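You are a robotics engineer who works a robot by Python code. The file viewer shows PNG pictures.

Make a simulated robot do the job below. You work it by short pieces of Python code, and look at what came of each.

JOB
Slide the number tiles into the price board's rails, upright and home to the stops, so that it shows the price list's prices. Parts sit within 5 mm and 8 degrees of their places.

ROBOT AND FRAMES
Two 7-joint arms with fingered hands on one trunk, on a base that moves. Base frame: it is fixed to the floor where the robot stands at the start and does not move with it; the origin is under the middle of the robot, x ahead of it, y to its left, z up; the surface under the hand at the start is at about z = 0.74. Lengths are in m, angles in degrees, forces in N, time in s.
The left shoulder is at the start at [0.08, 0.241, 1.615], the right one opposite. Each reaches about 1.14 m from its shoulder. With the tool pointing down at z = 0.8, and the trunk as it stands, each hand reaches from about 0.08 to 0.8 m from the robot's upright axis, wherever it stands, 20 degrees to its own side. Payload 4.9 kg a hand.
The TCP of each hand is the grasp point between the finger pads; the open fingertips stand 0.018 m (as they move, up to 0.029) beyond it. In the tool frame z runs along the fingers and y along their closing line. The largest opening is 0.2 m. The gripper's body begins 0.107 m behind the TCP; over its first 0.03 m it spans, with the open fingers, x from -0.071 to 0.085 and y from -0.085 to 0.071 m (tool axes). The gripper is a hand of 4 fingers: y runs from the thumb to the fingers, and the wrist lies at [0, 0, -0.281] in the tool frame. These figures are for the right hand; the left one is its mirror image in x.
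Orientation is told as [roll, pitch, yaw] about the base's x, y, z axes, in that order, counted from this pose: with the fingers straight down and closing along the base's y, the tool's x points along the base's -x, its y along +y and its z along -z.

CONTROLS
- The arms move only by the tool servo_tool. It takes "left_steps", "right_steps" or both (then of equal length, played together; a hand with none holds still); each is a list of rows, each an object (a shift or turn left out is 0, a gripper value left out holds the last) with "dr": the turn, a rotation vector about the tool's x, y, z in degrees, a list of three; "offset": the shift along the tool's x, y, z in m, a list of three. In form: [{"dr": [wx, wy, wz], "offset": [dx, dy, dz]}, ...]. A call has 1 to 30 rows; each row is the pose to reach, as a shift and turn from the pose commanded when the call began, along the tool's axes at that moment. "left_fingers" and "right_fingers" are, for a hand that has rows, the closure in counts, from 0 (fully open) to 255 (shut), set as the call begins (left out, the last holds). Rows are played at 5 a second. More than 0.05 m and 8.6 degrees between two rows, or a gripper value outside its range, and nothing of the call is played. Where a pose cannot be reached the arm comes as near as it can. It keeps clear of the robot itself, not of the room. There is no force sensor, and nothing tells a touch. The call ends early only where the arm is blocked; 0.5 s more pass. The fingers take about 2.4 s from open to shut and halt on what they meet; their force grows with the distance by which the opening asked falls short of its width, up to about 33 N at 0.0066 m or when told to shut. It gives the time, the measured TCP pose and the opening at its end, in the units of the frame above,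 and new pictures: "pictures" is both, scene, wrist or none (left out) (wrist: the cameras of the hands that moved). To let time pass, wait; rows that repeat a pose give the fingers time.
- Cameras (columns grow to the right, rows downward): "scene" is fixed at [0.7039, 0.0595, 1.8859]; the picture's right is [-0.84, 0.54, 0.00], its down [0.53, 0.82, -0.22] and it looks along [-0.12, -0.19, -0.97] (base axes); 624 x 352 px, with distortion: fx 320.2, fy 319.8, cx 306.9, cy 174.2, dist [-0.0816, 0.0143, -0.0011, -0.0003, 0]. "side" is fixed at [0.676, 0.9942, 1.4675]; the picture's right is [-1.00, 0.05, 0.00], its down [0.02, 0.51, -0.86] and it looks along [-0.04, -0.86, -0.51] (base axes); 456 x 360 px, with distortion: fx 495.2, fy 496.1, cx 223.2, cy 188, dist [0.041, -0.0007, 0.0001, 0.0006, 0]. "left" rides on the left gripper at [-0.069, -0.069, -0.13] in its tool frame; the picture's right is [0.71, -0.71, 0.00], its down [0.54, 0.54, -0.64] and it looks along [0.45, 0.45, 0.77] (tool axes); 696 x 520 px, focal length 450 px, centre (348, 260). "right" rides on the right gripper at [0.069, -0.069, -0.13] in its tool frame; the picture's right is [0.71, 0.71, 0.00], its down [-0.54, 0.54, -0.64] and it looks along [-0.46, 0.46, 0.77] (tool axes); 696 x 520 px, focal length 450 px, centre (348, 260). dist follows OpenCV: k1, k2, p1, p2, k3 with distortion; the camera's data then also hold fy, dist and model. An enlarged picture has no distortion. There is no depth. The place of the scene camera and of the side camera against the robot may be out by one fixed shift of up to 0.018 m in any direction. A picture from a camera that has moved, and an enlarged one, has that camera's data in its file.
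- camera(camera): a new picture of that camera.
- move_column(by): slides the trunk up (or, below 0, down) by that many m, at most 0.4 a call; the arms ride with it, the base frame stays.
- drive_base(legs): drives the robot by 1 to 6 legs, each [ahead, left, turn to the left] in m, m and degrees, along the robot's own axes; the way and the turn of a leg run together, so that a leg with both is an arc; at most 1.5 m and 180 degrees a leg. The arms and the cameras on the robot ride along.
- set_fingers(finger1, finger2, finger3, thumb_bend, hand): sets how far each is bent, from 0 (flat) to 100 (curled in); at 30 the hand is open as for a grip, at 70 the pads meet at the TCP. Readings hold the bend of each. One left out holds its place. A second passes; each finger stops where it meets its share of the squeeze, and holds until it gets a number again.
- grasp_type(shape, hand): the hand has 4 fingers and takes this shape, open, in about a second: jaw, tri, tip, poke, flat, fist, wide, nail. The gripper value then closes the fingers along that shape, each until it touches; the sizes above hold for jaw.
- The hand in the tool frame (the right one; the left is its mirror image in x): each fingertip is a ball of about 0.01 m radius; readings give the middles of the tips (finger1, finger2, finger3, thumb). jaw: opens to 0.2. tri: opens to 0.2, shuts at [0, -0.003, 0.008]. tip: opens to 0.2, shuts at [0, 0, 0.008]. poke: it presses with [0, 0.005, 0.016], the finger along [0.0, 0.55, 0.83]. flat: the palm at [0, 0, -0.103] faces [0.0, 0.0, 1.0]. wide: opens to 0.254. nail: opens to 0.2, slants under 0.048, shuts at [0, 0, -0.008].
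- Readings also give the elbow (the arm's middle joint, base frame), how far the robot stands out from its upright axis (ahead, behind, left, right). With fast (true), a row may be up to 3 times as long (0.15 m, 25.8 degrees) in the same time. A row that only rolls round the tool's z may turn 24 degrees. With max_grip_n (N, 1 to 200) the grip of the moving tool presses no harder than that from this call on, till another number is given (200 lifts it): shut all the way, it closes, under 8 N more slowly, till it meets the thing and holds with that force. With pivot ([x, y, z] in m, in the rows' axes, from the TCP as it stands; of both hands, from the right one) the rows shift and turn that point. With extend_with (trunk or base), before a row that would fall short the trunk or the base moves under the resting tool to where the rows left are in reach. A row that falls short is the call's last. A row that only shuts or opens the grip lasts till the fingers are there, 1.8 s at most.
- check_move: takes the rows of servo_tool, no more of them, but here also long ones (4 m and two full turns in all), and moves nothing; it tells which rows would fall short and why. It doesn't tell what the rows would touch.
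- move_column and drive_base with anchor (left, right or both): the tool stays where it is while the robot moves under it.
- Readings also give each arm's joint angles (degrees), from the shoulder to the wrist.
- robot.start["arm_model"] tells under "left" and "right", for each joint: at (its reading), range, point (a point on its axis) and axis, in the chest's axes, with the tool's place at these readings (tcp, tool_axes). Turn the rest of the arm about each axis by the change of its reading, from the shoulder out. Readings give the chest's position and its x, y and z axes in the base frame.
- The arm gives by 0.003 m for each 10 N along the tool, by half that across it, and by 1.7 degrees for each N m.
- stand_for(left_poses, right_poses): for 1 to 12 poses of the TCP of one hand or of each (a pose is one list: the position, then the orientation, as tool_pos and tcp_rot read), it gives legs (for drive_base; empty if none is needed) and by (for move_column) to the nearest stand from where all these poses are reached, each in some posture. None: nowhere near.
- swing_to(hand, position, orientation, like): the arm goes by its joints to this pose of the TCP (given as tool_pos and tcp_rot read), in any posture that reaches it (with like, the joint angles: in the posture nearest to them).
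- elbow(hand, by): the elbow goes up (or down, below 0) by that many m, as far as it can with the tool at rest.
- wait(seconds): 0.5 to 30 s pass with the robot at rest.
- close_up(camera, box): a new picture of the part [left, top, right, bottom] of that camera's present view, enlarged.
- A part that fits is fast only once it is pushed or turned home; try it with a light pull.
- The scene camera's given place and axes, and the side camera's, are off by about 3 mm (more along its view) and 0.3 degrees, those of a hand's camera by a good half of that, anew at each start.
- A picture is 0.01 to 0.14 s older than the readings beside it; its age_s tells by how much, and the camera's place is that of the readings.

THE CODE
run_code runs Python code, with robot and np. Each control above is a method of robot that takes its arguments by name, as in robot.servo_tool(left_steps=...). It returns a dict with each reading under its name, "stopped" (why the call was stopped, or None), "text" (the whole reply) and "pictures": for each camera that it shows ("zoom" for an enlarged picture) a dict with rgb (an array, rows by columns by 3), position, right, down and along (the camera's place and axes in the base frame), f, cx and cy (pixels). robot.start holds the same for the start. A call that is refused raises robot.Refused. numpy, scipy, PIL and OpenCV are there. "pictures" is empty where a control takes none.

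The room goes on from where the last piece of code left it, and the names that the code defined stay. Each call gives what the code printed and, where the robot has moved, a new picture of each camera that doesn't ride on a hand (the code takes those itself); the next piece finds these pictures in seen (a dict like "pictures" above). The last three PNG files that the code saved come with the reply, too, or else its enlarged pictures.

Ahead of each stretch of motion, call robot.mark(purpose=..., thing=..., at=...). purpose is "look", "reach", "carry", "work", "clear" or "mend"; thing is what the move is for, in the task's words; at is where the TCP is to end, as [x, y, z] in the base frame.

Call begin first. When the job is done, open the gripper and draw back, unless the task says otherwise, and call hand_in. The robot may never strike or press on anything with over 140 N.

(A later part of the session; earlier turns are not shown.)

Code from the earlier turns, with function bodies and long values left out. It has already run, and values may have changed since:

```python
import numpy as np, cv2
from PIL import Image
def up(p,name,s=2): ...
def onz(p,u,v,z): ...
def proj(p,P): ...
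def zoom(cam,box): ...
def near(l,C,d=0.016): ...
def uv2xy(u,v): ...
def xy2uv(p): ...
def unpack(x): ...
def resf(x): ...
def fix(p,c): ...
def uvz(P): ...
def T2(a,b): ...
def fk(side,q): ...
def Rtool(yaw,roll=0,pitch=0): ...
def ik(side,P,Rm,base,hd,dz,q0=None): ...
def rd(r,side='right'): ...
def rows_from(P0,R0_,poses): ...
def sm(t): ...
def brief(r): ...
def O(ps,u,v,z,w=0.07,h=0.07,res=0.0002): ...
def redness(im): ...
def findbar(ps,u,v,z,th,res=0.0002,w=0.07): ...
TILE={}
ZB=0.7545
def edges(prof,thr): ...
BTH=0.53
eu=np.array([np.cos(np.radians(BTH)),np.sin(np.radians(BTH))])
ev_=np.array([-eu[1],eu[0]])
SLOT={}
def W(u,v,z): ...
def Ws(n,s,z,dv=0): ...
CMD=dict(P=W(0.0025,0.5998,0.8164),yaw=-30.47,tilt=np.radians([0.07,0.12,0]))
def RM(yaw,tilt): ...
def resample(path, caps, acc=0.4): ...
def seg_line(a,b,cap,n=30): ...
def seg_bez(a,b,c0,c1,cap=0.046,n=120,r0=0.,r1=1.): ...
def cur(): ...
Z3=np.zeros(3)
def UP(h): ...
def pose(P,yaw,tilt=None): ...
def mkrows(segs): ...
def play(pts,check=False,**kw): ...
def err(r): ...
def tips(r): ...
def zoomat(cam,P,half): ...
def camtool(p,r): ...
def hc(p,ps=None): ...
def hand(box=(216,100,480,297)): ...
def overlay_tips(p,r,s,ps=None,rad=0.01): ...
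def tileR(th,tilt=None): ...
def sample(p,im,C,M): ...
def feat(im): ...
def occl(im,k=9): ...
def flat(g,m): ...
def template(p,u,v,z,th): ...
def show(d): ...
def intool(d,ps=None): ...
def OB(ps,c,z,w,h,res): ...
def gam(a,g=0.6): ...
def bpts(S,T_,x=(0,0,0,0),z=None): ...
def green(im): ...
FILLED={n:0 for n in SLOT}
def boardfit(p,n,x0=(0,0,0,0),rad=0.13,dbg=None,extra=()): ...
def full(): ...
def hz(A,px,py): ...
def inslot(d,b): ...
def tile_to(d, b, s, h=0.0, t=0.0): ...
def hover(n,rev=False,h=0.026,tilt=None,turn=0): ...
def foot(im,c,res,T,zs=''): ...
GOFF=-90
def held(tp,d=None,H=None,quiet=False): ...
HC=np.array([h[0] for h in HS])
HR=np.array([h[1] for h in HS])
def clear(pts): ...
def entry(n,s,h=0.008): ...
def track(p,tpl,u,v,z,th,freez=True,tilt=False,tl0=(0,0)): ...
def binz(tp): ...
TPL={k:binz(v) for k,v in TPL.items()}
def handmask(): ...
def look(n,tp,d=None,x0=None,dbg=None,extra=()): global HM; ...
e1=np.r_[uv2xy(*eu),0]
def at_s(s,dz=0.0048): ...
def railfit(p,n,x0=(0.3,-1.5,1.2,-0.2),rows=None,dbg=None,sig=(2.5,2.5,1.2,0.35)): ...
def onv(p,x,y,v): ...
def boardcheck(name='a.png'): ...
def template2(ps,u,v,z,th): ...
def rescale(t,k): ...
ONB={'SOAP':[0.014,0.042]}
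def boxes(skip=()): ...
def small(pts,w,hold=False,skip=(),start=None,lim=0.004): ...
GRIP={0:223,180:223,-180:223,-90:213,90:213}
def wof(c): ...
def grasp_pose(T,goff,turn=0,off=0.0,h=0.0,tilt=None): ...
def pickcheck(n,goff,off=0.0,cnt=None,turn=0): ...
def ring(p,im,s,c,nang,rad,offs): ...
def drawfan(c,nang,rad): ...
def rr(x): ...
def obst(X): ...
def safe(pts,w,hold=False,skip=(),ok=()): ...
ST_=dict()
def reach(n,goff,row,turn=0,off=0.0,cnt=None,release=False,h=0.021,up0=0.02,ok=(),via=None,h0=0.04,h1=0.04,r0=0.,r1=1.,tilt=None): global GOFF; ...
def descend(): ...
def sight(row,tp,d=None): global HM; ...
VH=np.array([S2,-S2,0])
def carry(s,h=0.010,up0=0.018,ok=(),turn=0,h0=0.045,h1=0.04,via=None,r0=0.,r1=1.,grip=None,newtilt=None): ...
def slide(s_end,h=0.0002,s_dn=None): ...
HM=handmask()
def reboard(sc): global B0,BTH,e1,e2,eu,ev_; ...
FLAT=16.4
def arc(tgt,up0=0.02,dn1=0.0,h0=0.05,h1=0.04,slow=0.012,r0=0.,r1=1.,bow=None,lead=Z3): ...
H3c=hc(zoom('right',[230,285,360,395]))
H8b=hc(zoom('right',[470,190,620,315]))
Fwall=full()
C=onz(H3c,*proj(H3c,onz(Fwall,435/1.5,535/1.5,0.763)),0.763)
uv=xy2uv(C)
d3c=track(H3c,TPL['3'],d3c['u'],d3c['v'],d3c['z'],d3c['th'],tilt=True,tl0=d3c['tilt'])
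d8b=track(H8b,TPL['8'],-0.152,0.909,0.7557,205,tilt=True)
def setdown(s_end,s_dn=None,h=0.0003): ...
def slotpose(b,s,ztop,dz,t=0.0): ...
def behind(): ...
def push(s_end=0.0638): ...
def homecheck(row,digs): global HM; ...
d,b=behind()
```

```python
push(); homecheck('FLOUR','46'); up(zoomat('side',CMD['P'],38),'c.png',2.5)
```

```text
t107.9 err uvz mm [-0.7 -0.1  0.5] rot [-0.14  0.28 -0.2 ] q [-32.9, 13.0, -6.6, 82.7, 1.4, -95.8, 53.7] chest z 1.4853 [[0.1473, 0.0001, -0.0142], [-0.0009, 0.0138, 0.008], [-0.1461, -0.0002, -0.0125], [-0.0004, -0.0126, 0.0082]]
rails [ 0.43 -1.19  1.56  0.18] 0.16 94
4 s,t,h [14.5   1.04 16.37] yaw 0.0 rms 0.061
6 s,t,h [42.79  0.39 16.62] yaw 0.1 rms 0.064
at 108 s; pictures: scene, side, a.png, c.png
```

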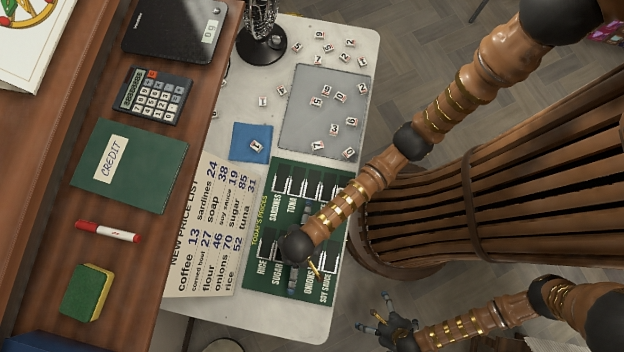

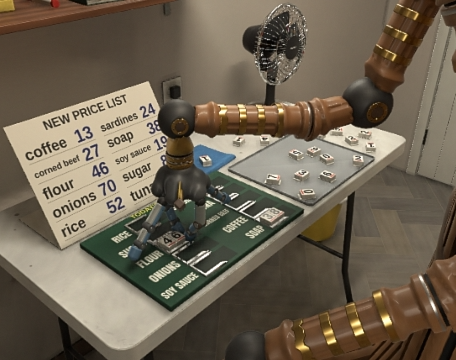

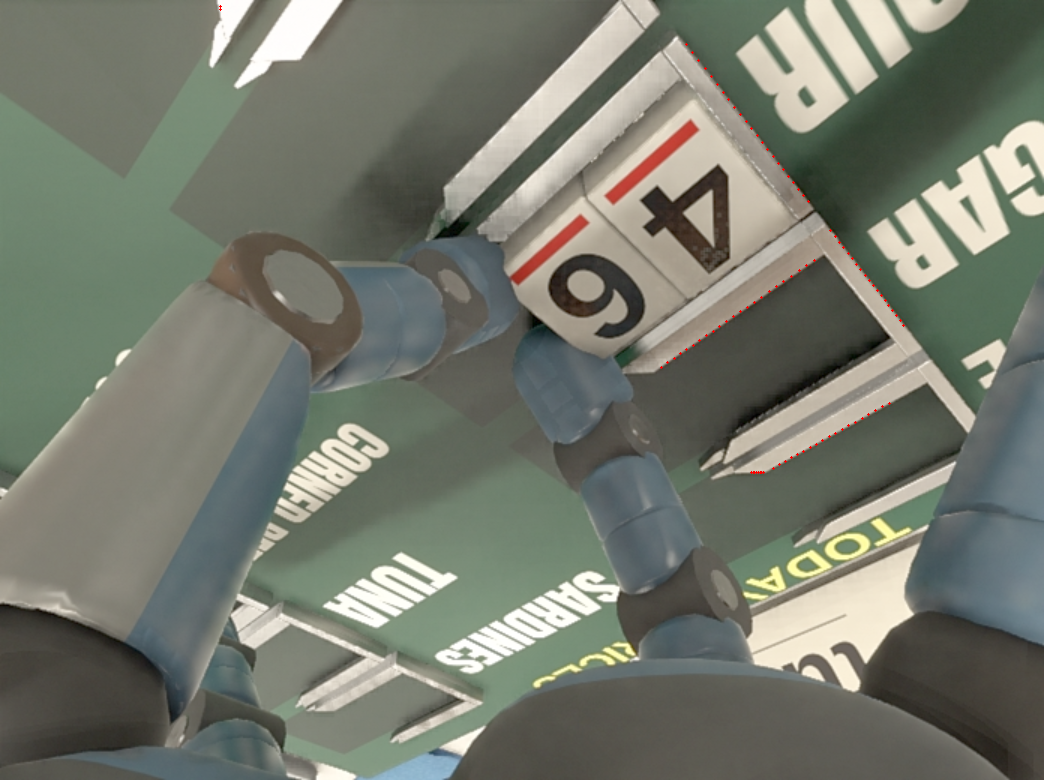

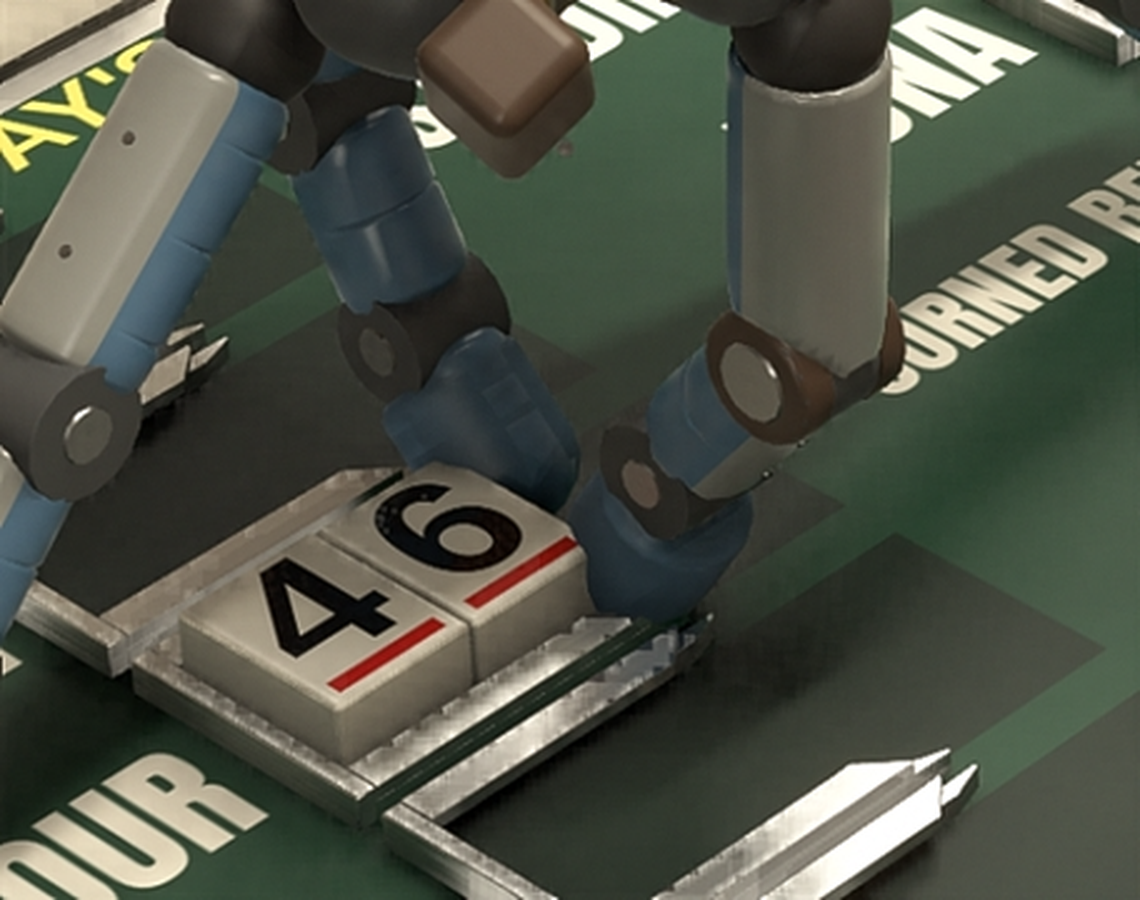

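```python
import inspect
sc=robot.camera(camera='scene')['pictures']['scene']; up(sc,'a.png',2)
sd_=robot.camera(camera='side')['pictures']['side']; up(sd_,'b.png',2)
print(cur(), uvz(cur()[0]))
```

```text
(array([0.73375192, 0.05126254, 0.77576612]), np.float64(-134.4979054472264), array([0., 0., 0.])) [-0.5551  0.4826  0.7758]
at 108 s; pictures: a.png, b.png
```

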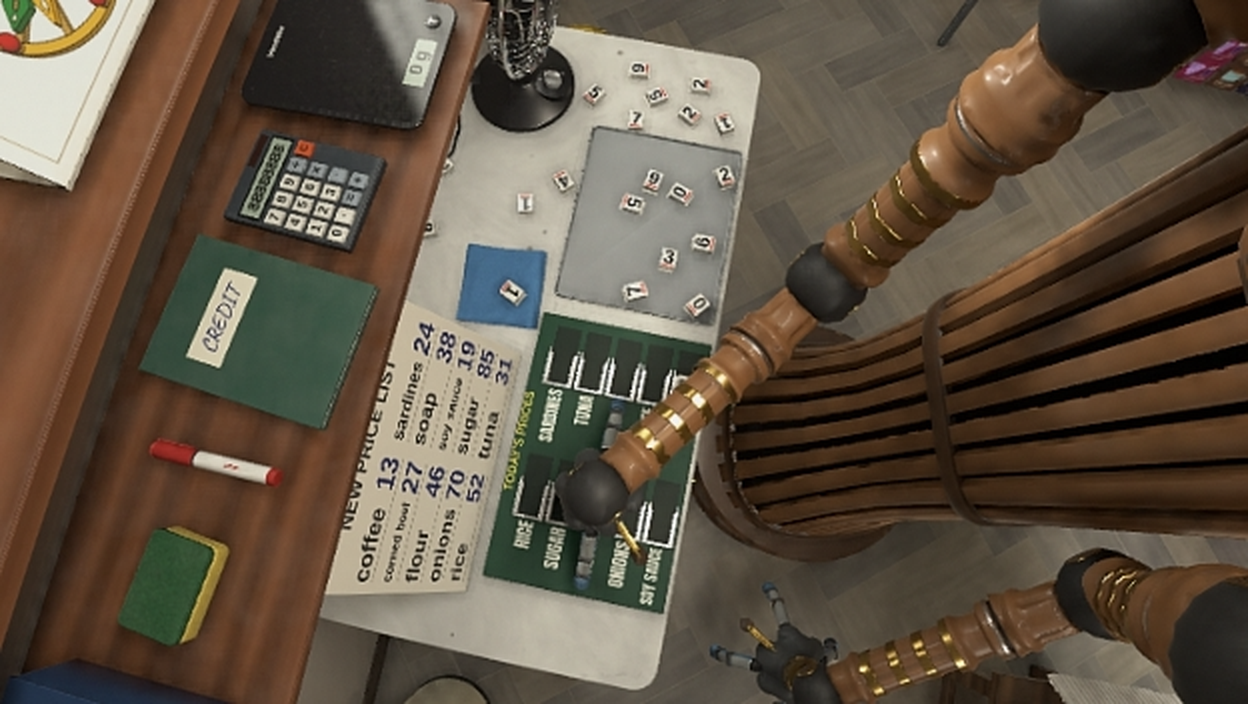

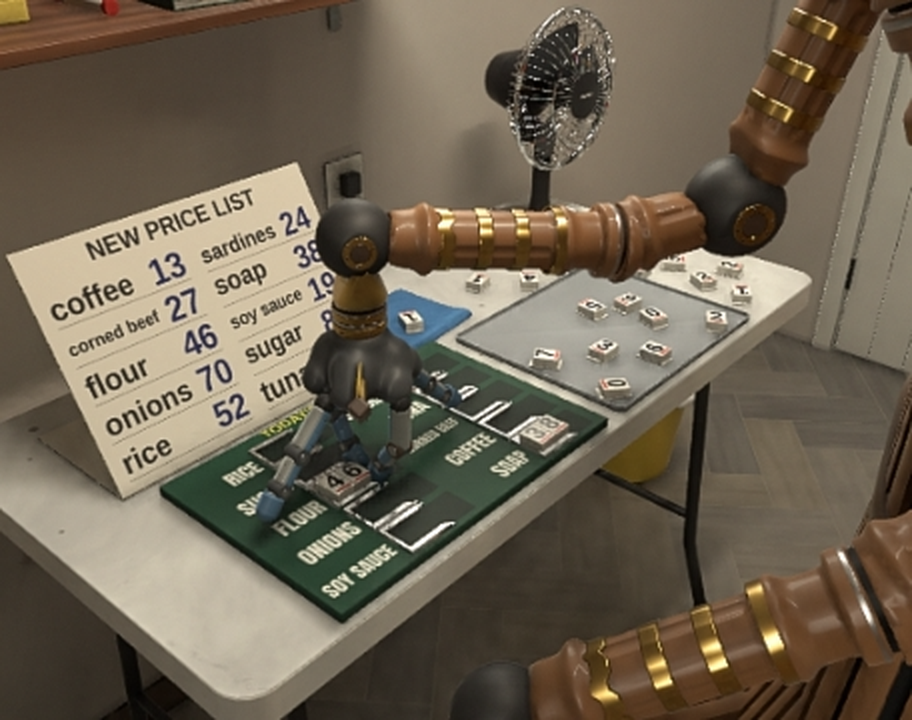

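```python
def backoff():
    a=cur(); back=pose(a[0]+e1*0.004+UP(0.016),a[1]); robot.mark(purpose='clear',thing=f"the {ST_['row']} tiles",at=list(back[0]))
    return play(mkrows(seg_bez(a,back,e1*0.003,UP(-0.005),cap=0.012)))
print(pickcheck('5a',90,turn=-360))
tgt=grasp_pose(TILE['5a'],90,-360,0,0.021); print(tgt, uvz(tgt[0]))
scz=[zoomat('scene',W(TILE['5a']['u'],TILE['5a']['v'],0.76),40)]
d=track(scz[0],TPL['5'],TILE['5a']['u'],TILE['5a']['v'],0.7598,TILE['5a']['th'],freez=False); print(show(d))
Image.fromarray(O(scz,0.0,0.5,0.7598,0.16,0.16,0.0003)).save('a.png')
```

```text
({}, {})
(array([ 0.3943708 , -0.36436476,  0.7848    ]), -140.12433338668342, array([0., 0., 0.])) [-0.0212  0.5365  0.7848]
u=-20.59 v=537.33 z=759.80 th=173.64 tilt=[0. 0.] rms=0.151 vis=0.91
at 108 s; pictures: a.png
```

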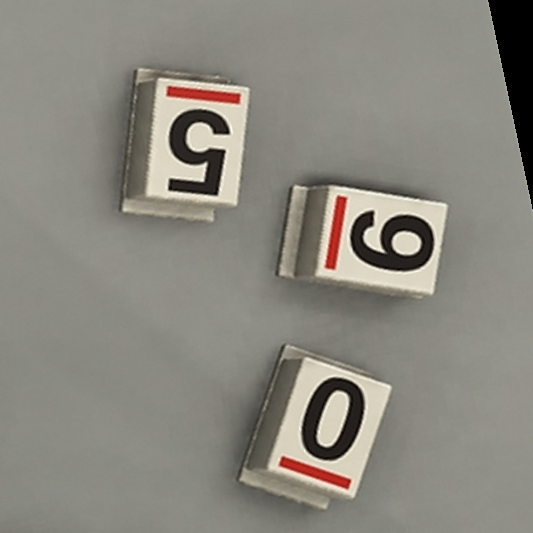

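```python
TILE['5a'].update(u=-0.0209,v=0.5369,th=174.2)
r=backoff(); print(err(r))
d=reach('5a',90,'RICE',turn=-360,up0=0.004)
up(d['H'],'b.png',1)
descend()
up(ST_['d']['H'],'c.png',1)
```

```text
t108.7 err uvz mm [-0.8  0.7  0.3] rot [-0.07  0.07 -0.2 ] q [-32.6, 12.5, -6.5, 85.6, 1.4, -98.0, 53.4] chest z 1.4853
rows 13 big {} small {}
t112.9 err uvz mm [-1.2  0.7 -0.3] rot [0.08 0.06 0.3 ] q [-5.3, -8.0, 29.0, 106.8, 3.8, -99.6, -2.8] chest z 1.4845 f2 [0.0003, 0.0313, 0.0083] th [-0.0005, -0.0323, 0.008] bend [0.0, 61.0, 0.0, 61.0] w 0.0452 [0.1473, 0.0001, -0.0142]
tile u=-20.46 v=535.91 z=760.93 th=173.29 tilt=[ 0.51 -0.4 ] rms=0.111 vis=0.91 in tool [-0.5 -0.9 23.9]
against the map 0.4 -1.0 1.1 -0.9
t113.8 err uvz mm [-0.4  1.7  0.2] rot [-0.05  0.22  0.21] q [-5.1, -8.1, 28.7, 104.1, 3.8, -97.0, -1.9] chest z 1.4845 f2 [0.0003, 0.0313, 0.0083] th [-0.0005, -0.0323, 0.008] bend [0.0, 61.0, 0.0, 61.0] w 0.0452
tile u=-21.08 v=535.76 z=761.42 th=173.47 tilt=[ 0.25 -0.35] rms=0.072 vis=0.91 in tool [ 0.6 -0.2  3.4]
at 114 s; pictures: scene, side, b.png, c.png
```

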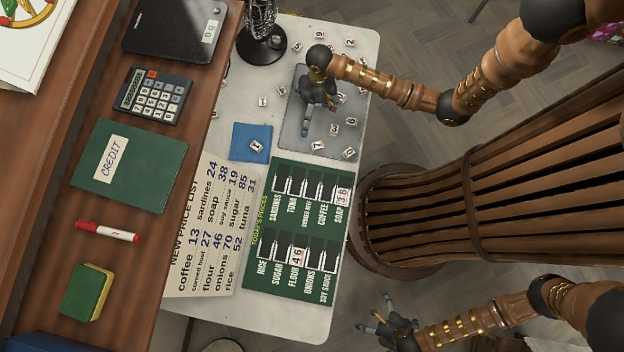

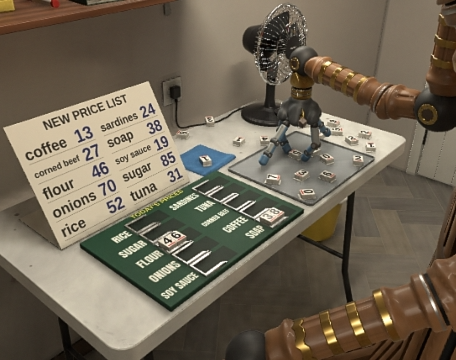

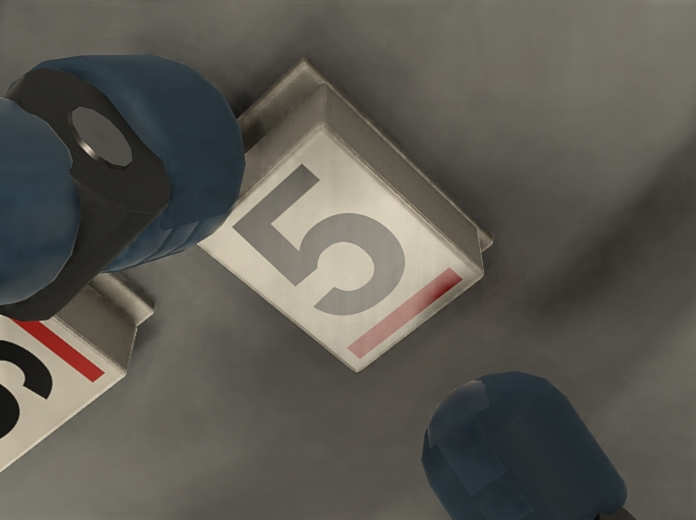

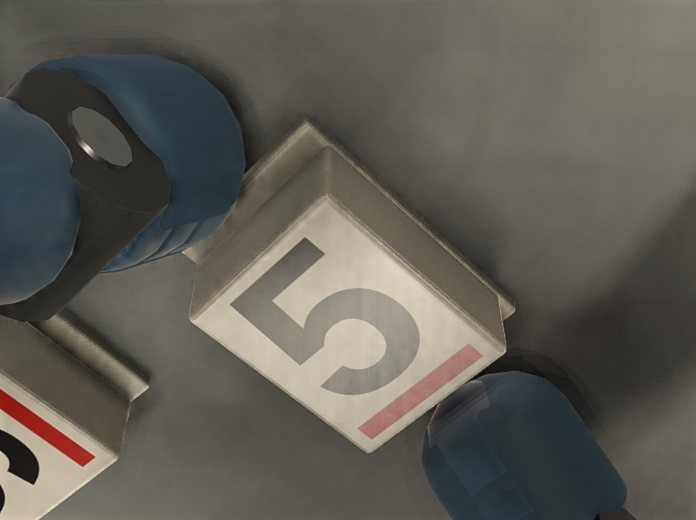

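```python
tgt=entry('RICE',0.084,0.010); pts=[cur()]+mkrows(arc(tgt,up0=0.018,dn1=0.006,h0=0.045,h1=0.04)); print(len(pts),clear(pts)); print(play(pts,check=True)[:400])
if len(pts)<=30:
    d,b=carry(0.084); up(d['H'],'b.png',1)
```

```text
bow 0.06
29 {'sign': (0.041, 29)}
right hand would fall short: row 27, 28, 29 (row 27: joint 7 at its end (1 is at the shoulder); short by 0.001 m and 4.0 degrees; another posture of the arm reaches the last pose; with extend_with the robot looks for a place from which the rows are in reach)
right fingertips at the last pose, as now bent (base frame): [[0.699, -0.148, 0.8], [0.779, -0.02, 0.778], [0.904, 0.061, 0.799], [0.825, -0.
bow 0.06
rows 29 big {'sign': (0.041, 29)} small {} {}
t121.2 err uvz mm [0.1 0.6 2.7] rot [-0.14 -0.28 -0.3 ] q [-32.9, 21.5, 6.3, 72.2, -2.3, -93.1, -138.8] chest z 1.4853 f2 [-0.0008, 0.0252, 0.0068] th [0.0004, -0.0236, 0.007] bend [26.0, 64.0, 26.0, 63.0] w 0.0352
[[0.1389, -0.0007, -0.0091], [-0.0008, 0.0252, 0.0068], [-0.1392, 0.0004, -0.0101], [0.0004, -0.0236, 0.007]]
tile u=-535.99 v=597.59 z=782.34 th=0.40 tilt=[0.2  0.08] rms=0.073 vis=0.91 in tool [ 0.2 -0.3  2.6]
rails [ 1.08 -0.24  0.01  0.21] 0.1 73 | tile s,t,h [84.42  1.06 27.84] yaw -0.3
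at 122 s; pictures: scene, side, a.png, b.png
```

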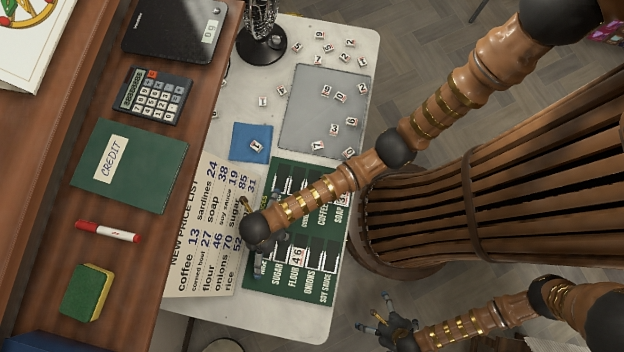

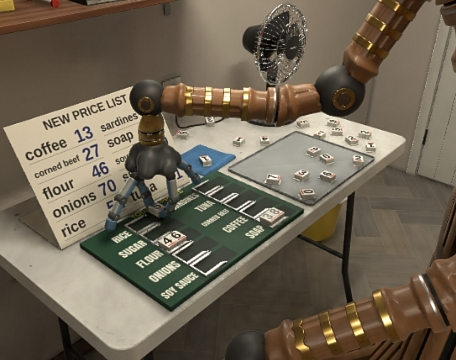

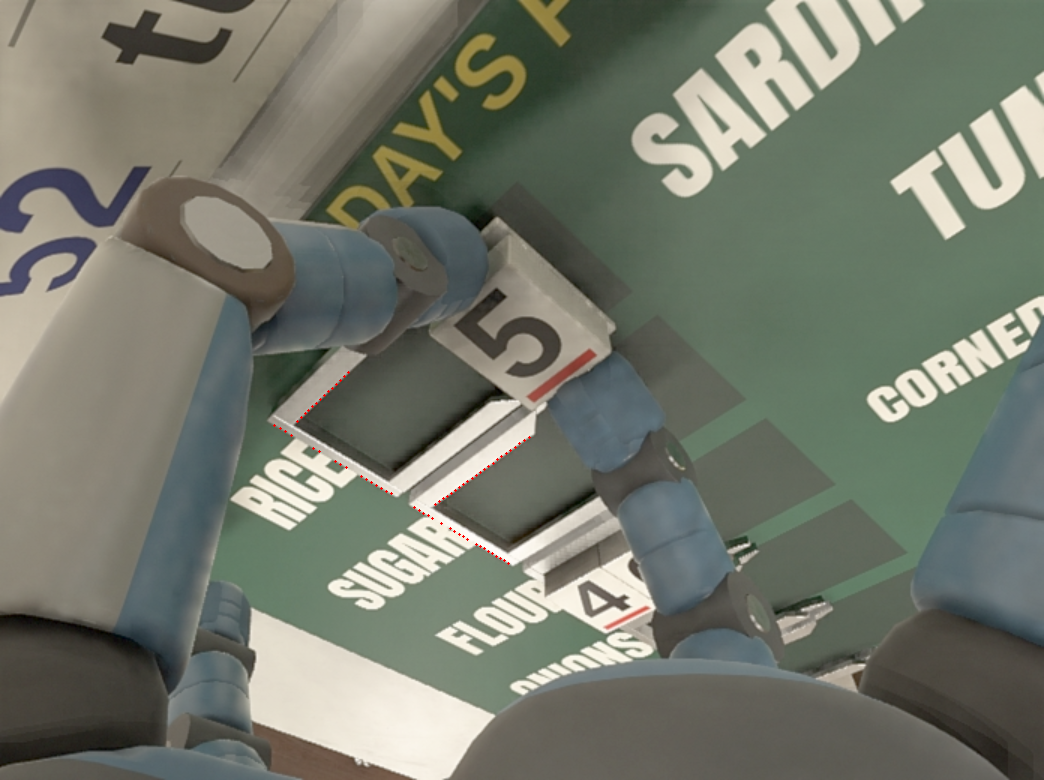

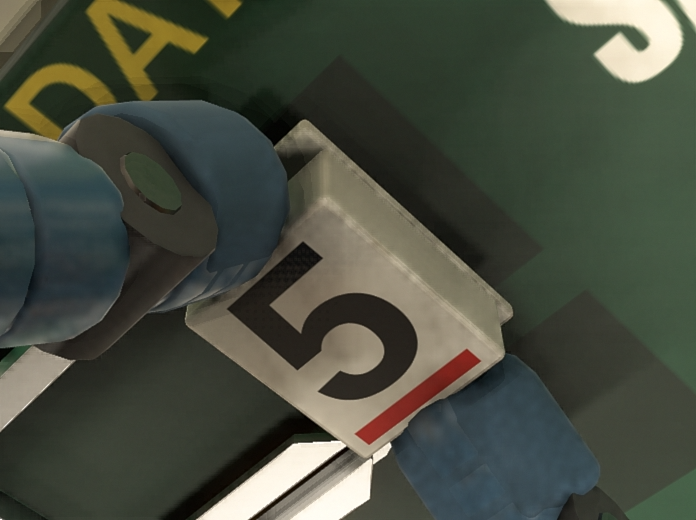

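```python
print(robot.start['arm_model']['right'] if False else [j['range'] for j in robot.start['arm_model']['right']['joints']] if 'joints' in robot.start['arm_model']['right'] else robot.start['arm_model']['right'].keys())
setdown(0.0815); up(ST_['d']['H'],'b.png',1)
for n,g in (('2b',90),('2b',-90),('2c',90),('2c',-90)): print(n,g,pickcheck(n,g),grasp_pose(TILE[n],g)[1])
```

```text
dict_keys(['at', 'range', 'point', 'axis', 'slides', 'tcp', 'tool_axes'])
t123.0 err uvz mm [0.3 0.5 1.6] rot [-0.14 -0.   -0.01] q [-32.9, 21.7, 6.0, 70.3, -2.3, -91.7, -139.0] chest z 1.4853 f2 [-0.0008, 0.0252, 0.0068] th [0.0004, -0.0236, 0.007] bend [2.0, 64.0, 0.0, 63.0] w 0.1283
tile u=-538.91 v=596.47 z=771.31 th=0.68 tilt=[ 0.21 -0.23] rms=0.077 vis=0.91 in tool [ 0.2 -0.3  2.5]
rails [ 0.04  0.17 -0.3   0.15] 0.1 74 | tile s,t,h [82.54 -0.43 17.11] yaw 0.02
2b 90 ({}, {}) 14.920823248888752
2b -90 ({'5b': (3.2, 'f2b', 1)}, {}) -165.07917675111125
2c 90 ({}, {}) 52.78453727264957
2c -90 ({}, {}) -127.21546272735043
at 123 s; pictures: scene, side, a.png, b.png
```

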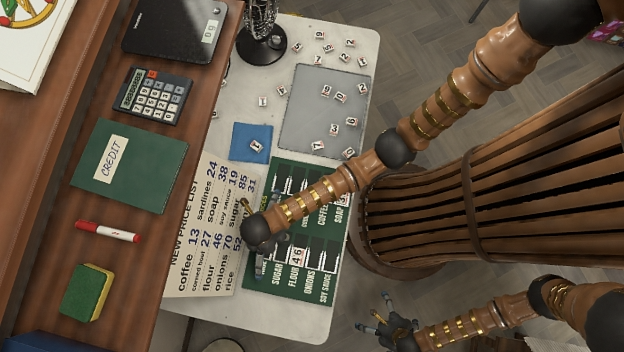

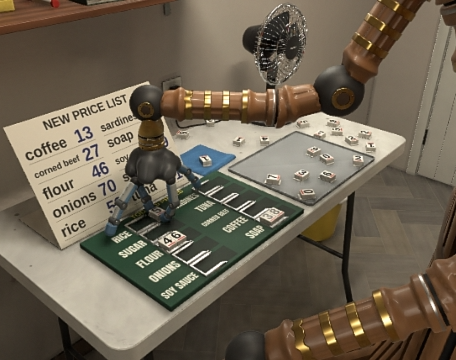

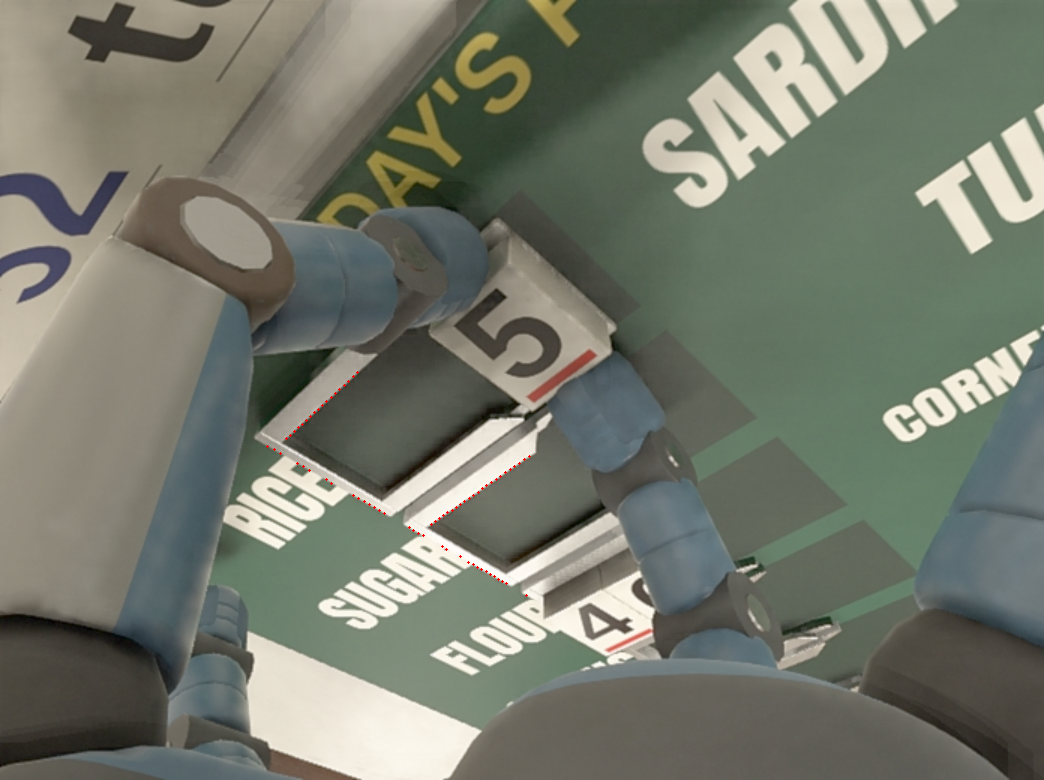

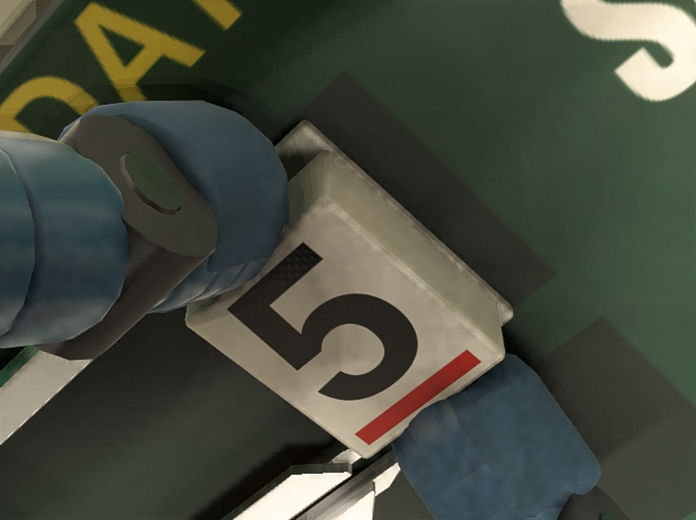

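```python
print(robot.start['arm_model']['right']['range'])
ONB['RICE']=[0.0825]
tgt=grasp_pose(TILE['2c'],-90,0,0,0.021); pts=[cur()]+mkrows(arc(tgt,up0=0.02,h0=0.04,h1=0.04)); txt=play(pts,check=True); print(len(pts),clear(pts),txt[:300])
if 'fall short' not in txt:
    d=reach('2c',-90,'RICE',release=True); up(d['H'],'b.png',1); descend(); up(ST_['d']['H'],'c.png',1)
```

```text
[[-107.0, 107.0], [-66.0, 124.0], [-147.0, 147.0], [2.0, 147.0], [-164.0, 164.0], [-115.0, 115.0], [-172.0, 172.0]]
27 {'sign': (0.032, 11)} every row is in reach
right fingertips at the last pose, as now bent (base frame): [[0.22, -0.399, 0.791], [0.155, -0.525, 0.774], [0.05, -0.622, 0.791], [0.116, -0.496, 0.774]]
rows 25 big {'sign': (0.032, 9)} small {'RICE0': (2.9, 'th', 1)}
t130.2 err uvz mm [ 1.2  0.9 -0.9] rot [ 0.22 -0.04  0.02] q [15.4, 7.4, 55.4, 94.0, -6.1, -98.3, -64.7] chest z 1.4851 f2 [0.0003, 0.0318, 0.0075] th [-0.0006, -0.0321, 0.0084] bend [0.0, 61.0, 0.0, 61.0] w 0.0446 [0.1443, -0.0002, -0.0119]
tile u=263.52 v=455.08 z=757.74 th=7.62 tilt=[-0.44 -0.73] rms=0.148 vis=0.91 in tool [ 2.6 -0.5 23.6]
against the map -2.5 -0.8 1.4 -0.2
t131.1 err uvz mm [-0.8 -0.5  1.1] rot [ 0.3  -0.1   0.18] q [15.0, 6.6, 55.2, 92.0, -5.4, -96.0, -63.9] chest z 1.4851 f2 [0.0003, 0.0318, 0.0075] th [-0.0006, -0.0321, 0.0084] bend [0.0, 61.0, 0.0, 61.0] w 0.0446
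tile u=265.03 v=455.45 z=756.92 th=7.42 tilt=[-0.27 -0.82] rms=0.075 vis=0.91 in tool [-1.5  0.2  4.6]
at 131 s; pictures: scene, side, b.png, c.png
```

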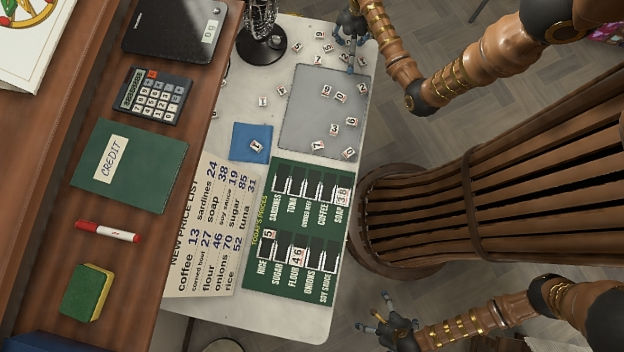

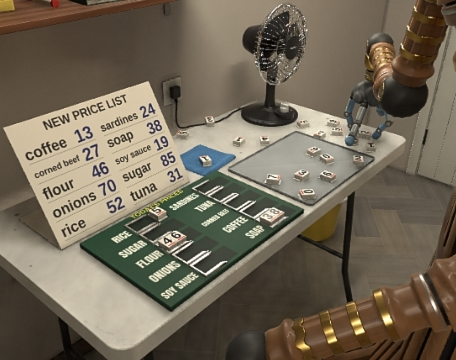

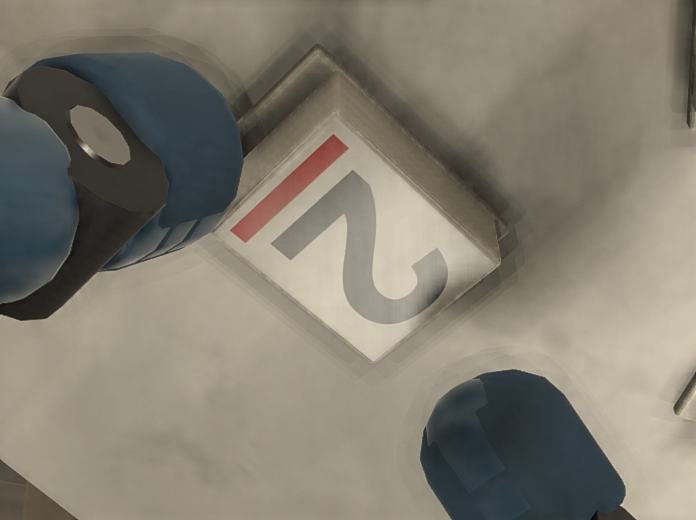

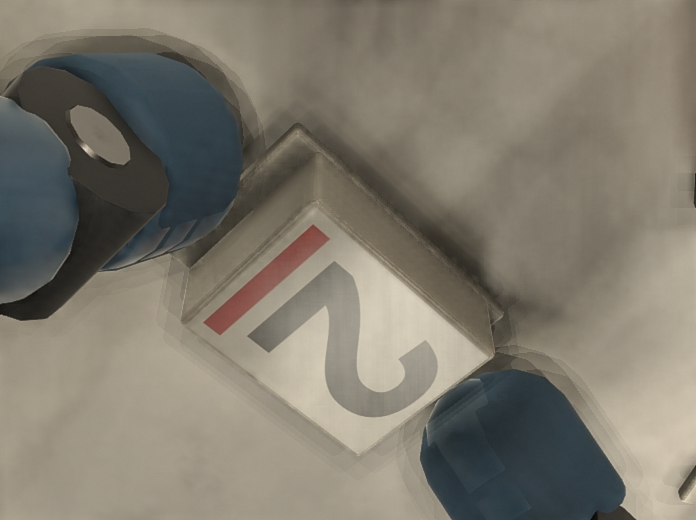

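```python
d,b=carry(0.116); up(d['H'],'b.png',1)
def first(row,dig,s0=None):
    b=ST_['b']; s0=ONB[row][0] if s0 is None else s0; F_=b['F']; c=proj(F_,Ws(row,s0,ZB+0.017)); x0=int(np.clip(c[0]-110,0,476)); y0=int(np.clip(c[1]-90,0,340))
    Hh=hc(zoom('right',[x0,y0,x0+220,y0+180])); q=b['o']+b['e1']*s0; d1=track(Hh,TPL[dig],q[0],q[1],b['z']+0.0165,BTH,tilt=True); q,a=inslot(d1,b); a=(a+180)%360-180
    print('first tile',dig,'s,t,h',q.round(2),'yaw',round(a,1),'rms',round(d1['rms'],3),'vis',round(d1['vis'],2)); up(Hh,'c.png',1); return q,a,d1
first('RICE','5');
```

```text
rows 23 big {'sign': (0.041, 23)} small {'RICE0': (-1.2, 'tile', 19)} {}
Traceback (most recent call last):
  File "code86", line 2, in <module>
    d,b=carry(0.116); up(d['H'],'b.png',1)
        ~~~~~^^^^^^^
  File "code66", line 9, in carry
    if not(all(v[0]>0.008 for k,v in a.items() if k not in ok) and all(v[0]>0 for k,v in b.items() if k not in ok)): LOOSE.add(n); raise AssertionError('too close')
                                                                                                                                   ^^^^^^^^^^^^^^^^^^^^^^^^^^^^^^^^^
AssertionError: too close
at 131 s; pictures: none, as the robot has not moved
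```

```python
src=inspect.getsource(small).replace("if hold: S+=[((x,y,0.014),0.005,'tile') for x in(-.017,.017) for y in(-.017,.017)]",
 "if hold: ax,ay=(0.0105,0.018) if abs(GOFF)==90 else (0.018,0.0105); S+=[((x,y,0.015),0.005,'tile') for x in(-ax,0,ax) for y in(-ay,0,ay)]")
exec(src)
def first(row,dig,s0=None):
    b=ST_['b']; s0=ONB[row][0] if s0 is None else s0; F_=b['F']; c=proj(F_,Ws(row,s0,ZB+0.017)); x0=int(np.clip(c[0]-110,0,476)); y0=int(np.clip(c[1]-90,0,340))
    Hh=hc(zoom('right',[x0,y0,x0+220,y0+180])); q=b['o']+b['e1']*s0; d1=track(Hh,TPL[dig],q[0],q[1],b['z']+0.0165,BTH,tilt=True); q,a=inslot(d1,b); a=(a+180)%360-180
    print('first tile',dig,'s,t,h',q.round(2),'yaw',round(a,1),'rms',round(d1['rms'],3),'vis',round(d1['vis'],2)); up(Hh,'c.png',1); return q,a,d1
d,b=carry(0.115); up(d['H'],'b.png',1)
first('RICE','5');
```

```text
rows 23 big {'sign': (0.041, 23)} small {} {}
t137.3 err uvz mm [-0.7  0.6 -0.2] rot [ 0.07 -0.07  0.3 ] q [-28.3, 18.7, 2.5, 76.0, -0.7, -94.4, 39.6] chest z 1.4848 f2 [-0.0001, 0.024, 0.0066] th [0.0005, -0.025, 0.0075] bend [26.0, 65.0, 16.0, 63.0] w 0.0355
[[0.1399, 0.0, -0.0106], [-0.0001, 0.024, 0.0066], [-0.1404, 0.0001, -0.0077], [0.0005, -0.025, 0.0075]]
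tile u=-503.56 v=597.13 z=780.68 th=0.56 tilt=[-0.25  0.13] rms=0.063 vis=0.89 in tool [-1.6 -0.5  4.2]
rails [ 2.39 -1.53 -0.8  -0.16] 0.11 15 | tile s,t,h [115.54   1.8   26.98] yaw 0.21
first tile 5 s,t,h [82.24 -0.56 18.63] yaw 0.1 rms 0.045 vis 0.91
at 138 s; pictures: scene, side, a.png, b.png, c.png
```

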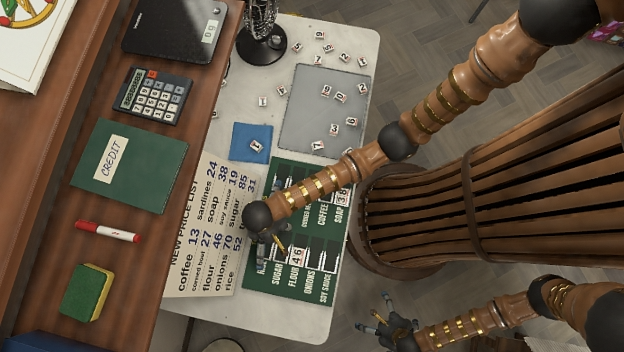

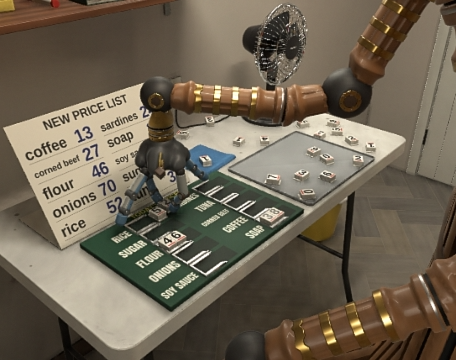

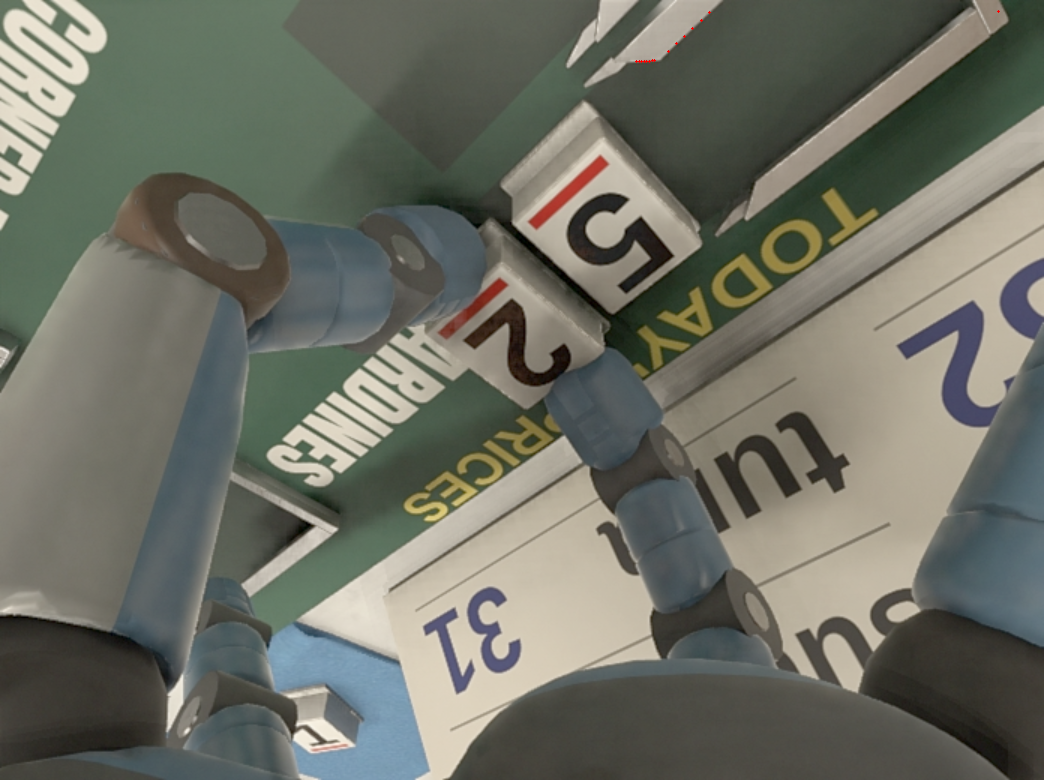

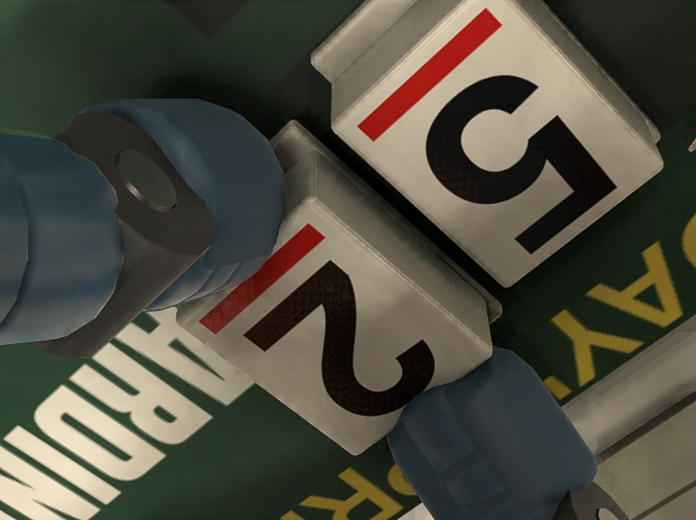

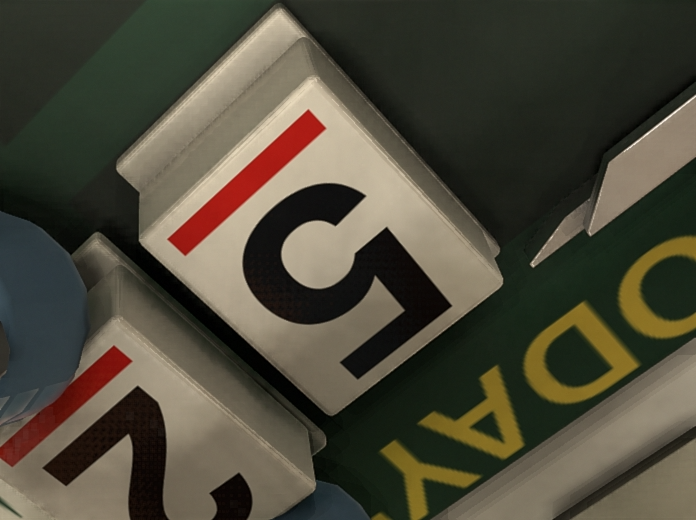

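```python
T1POS={'RICE':(0.0825,-0.0004)}
def refer(row,dig):
    q,a,d1=first(row,dig); b=dict(ST_['b']); s1,t1=T1POS[row]
    assert d1['rms']<0.13 and abs(a)<3 and abs(q[1]-t1*1000)<2.5 and abs(q[0]-s1*1000)<3.5 and abs(q[2]-FLAT)<3,'first tile moved'
    b['th']=BTH; b['e1']=eu.copy(); b['e2']=ev_.copy(); b['z']=d1['z']-FLAT/1000; b['o']=np.array([d1['u'],d1['v']])-eu*s1-ev_*t1
    b['x']=np.r_[(b['o']-SLOT[row])*1000,(b['z']-ZB)*1000,0]; ST_['b']=b; print('board from first tile',b['x'].round(2),'held tile',inslot(ST_['d'],b)[0].round(2))
refer('RICE','5')
ONB['RICE']=[0.0535]
setdown(0.0815,s_dn=0.1135); up(ST_['d']['H'],'b.png',1)
first('RICE','5');
```

```text
first tile 5 s,t,h [82.24 -0.56 18.63] yaw 0.1 rms 0.045 vis 0.91
board from first tile [ 2.13 -1.72  1.42  0.  ] held tile [115.81   1.86  24.76]
t139.9 err uvz mm [-1.   0.   0.7] rot [ 0.07 -0.07 -0.24] q [-30.2, 21.8, 1.8, 70.3, -0.7, -92.0, 42.7] chest z 1.4848 f2 [-0.0001, 0.024, 0.0066] th [0.0005, -0.025, 0.0075] bend [2.0, 65.0, 0.0, 63.0] w 0.1282
tile u=-537.83 v=594.98 z=772.59 th=0.47 tilt=[-0.18  0.09] rms=0.067 vis=0.89 in tool [-1.6 -0.5  4.3]
rails [ 1.18 -1.77  0.23  0.09] 0.02 35 | tile s,t,h [8.247e+01 3.000e-02 1.786e+01] yaw -0.12
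first tile 5 s,t,h [54.15  0.2  17.57] yaw 0.0 rms 0.047 vis 0.91
at 140 s; pictures: scene, side, a.png, b.png, c.png
```

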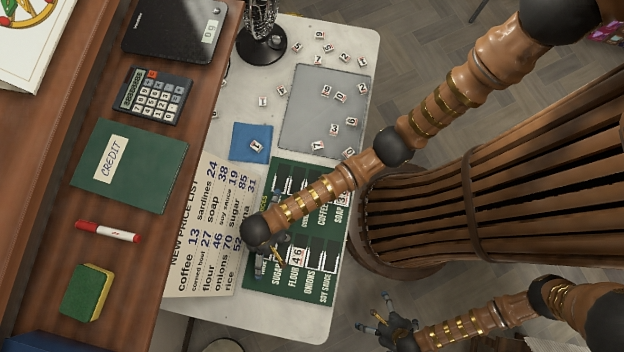

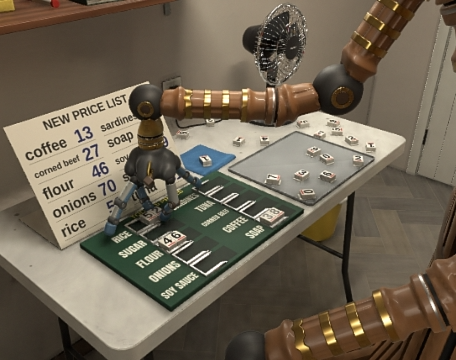

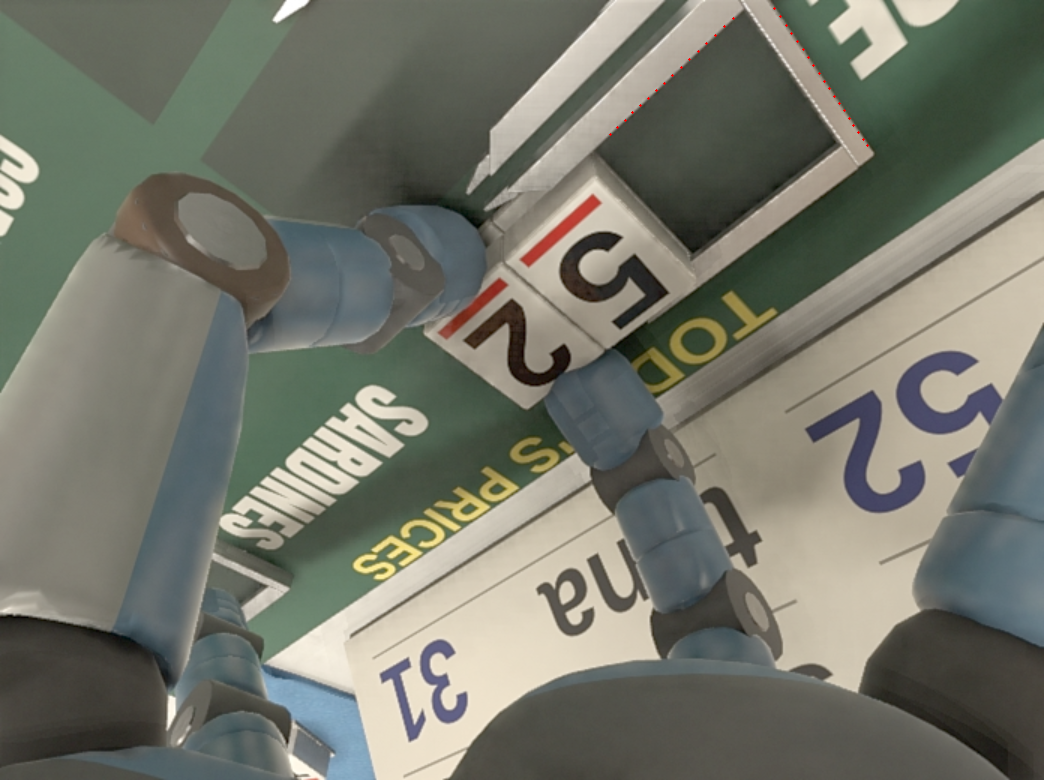

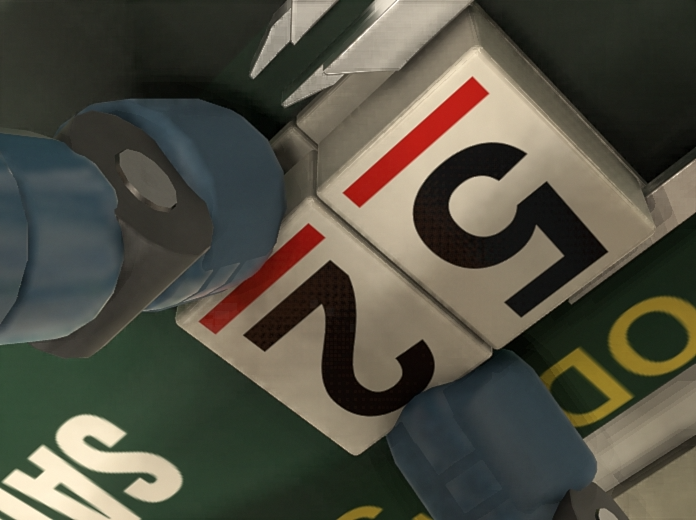

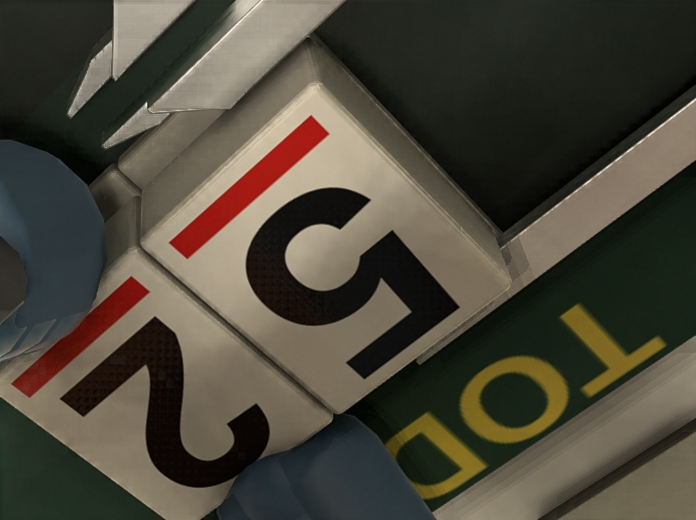

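```python
def refit(zt):
    b=ST_['b']; x=np.array(b['x']); x[2]=(zt-FLAT/1000-ZB)*1000; x[3]=0; bb=railfit(b['F'],ST_['row'],x0=tuple(x),sig=(2,2,0.15,0.15)); bb['F']=b['F']; ST_['b']=bb
    q,a=inslot(ST_['d'],bb); print('refit',bb['x'].round(2),round(bb['rms'],2),bb['n'],'tile',q.round(2),round((a+180)%360-180,2))
refit(ST_['d']['z']-0.0003)
d,b=behind(); refit(d['z'])
push(); homecheck('RICE','52')
up(hand(),'b.png',1)
```

```text
refit [ 1.31 -2.19  1.39  0.05] 0.09 35 tile [82.35  0.47 16.7 ] -0.08
t141.8 err uvz mm [-0.4  2.3  0.1] rot [ 0.14 -0.14 -0.3 ] q [-28.4, 18.6, 2.4, 74.9, -0.7, -93.3, 40.3] chest z 1.4848 f2 [0.0002, 0.0318, 0.008] th [0.0, -0.0319, 0.0075] bend [0.0, 61.0, 0.0, 61.0] w 0.0467
tile u=-537.30 v=593.77 z=772.64 th=0.60 tilt=[-0.35 -0.2 ] rms=0.045 vis=0.91 in tool [30.5 -0.8  4.2]
rails [ 1.23 -2.8   0.18 -0.09] 0.07 4 | tile s,t,h [82.95 -0.11 17.96] yaw 0.18
refit [ 1.77 -3.28  1.74  0.  ] 0.05 4 tile [82.42  0.36 16.4 ] 0.1
t145.1 err uvz mm [-1.1  1.   1.3] rot [ 0.07 -0.07 -0.3 ] q [-31.0, 23.3, 1.4, 68.1, -0.6, -91.3, 44.0] chest z 1.4848 [[0.1341, 0.0004, -0.004], [-0.0011, 0.0067, 0.0032], [-0.135, 0.0002, -0.0043], [-0.0008, -0.0093, 0.0049]]
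rails [ 0.84 -2.87  1.66  0.18] 0.12 36
5 s,t,h [14.34  0.78 15.54] yaw 0.1 rms 0.043
2 s,t,h [42.61  1.09 15.74] yaw -0.1 rms 0.052
at 145 s; pictures: scene, side, a.png, b.png
```

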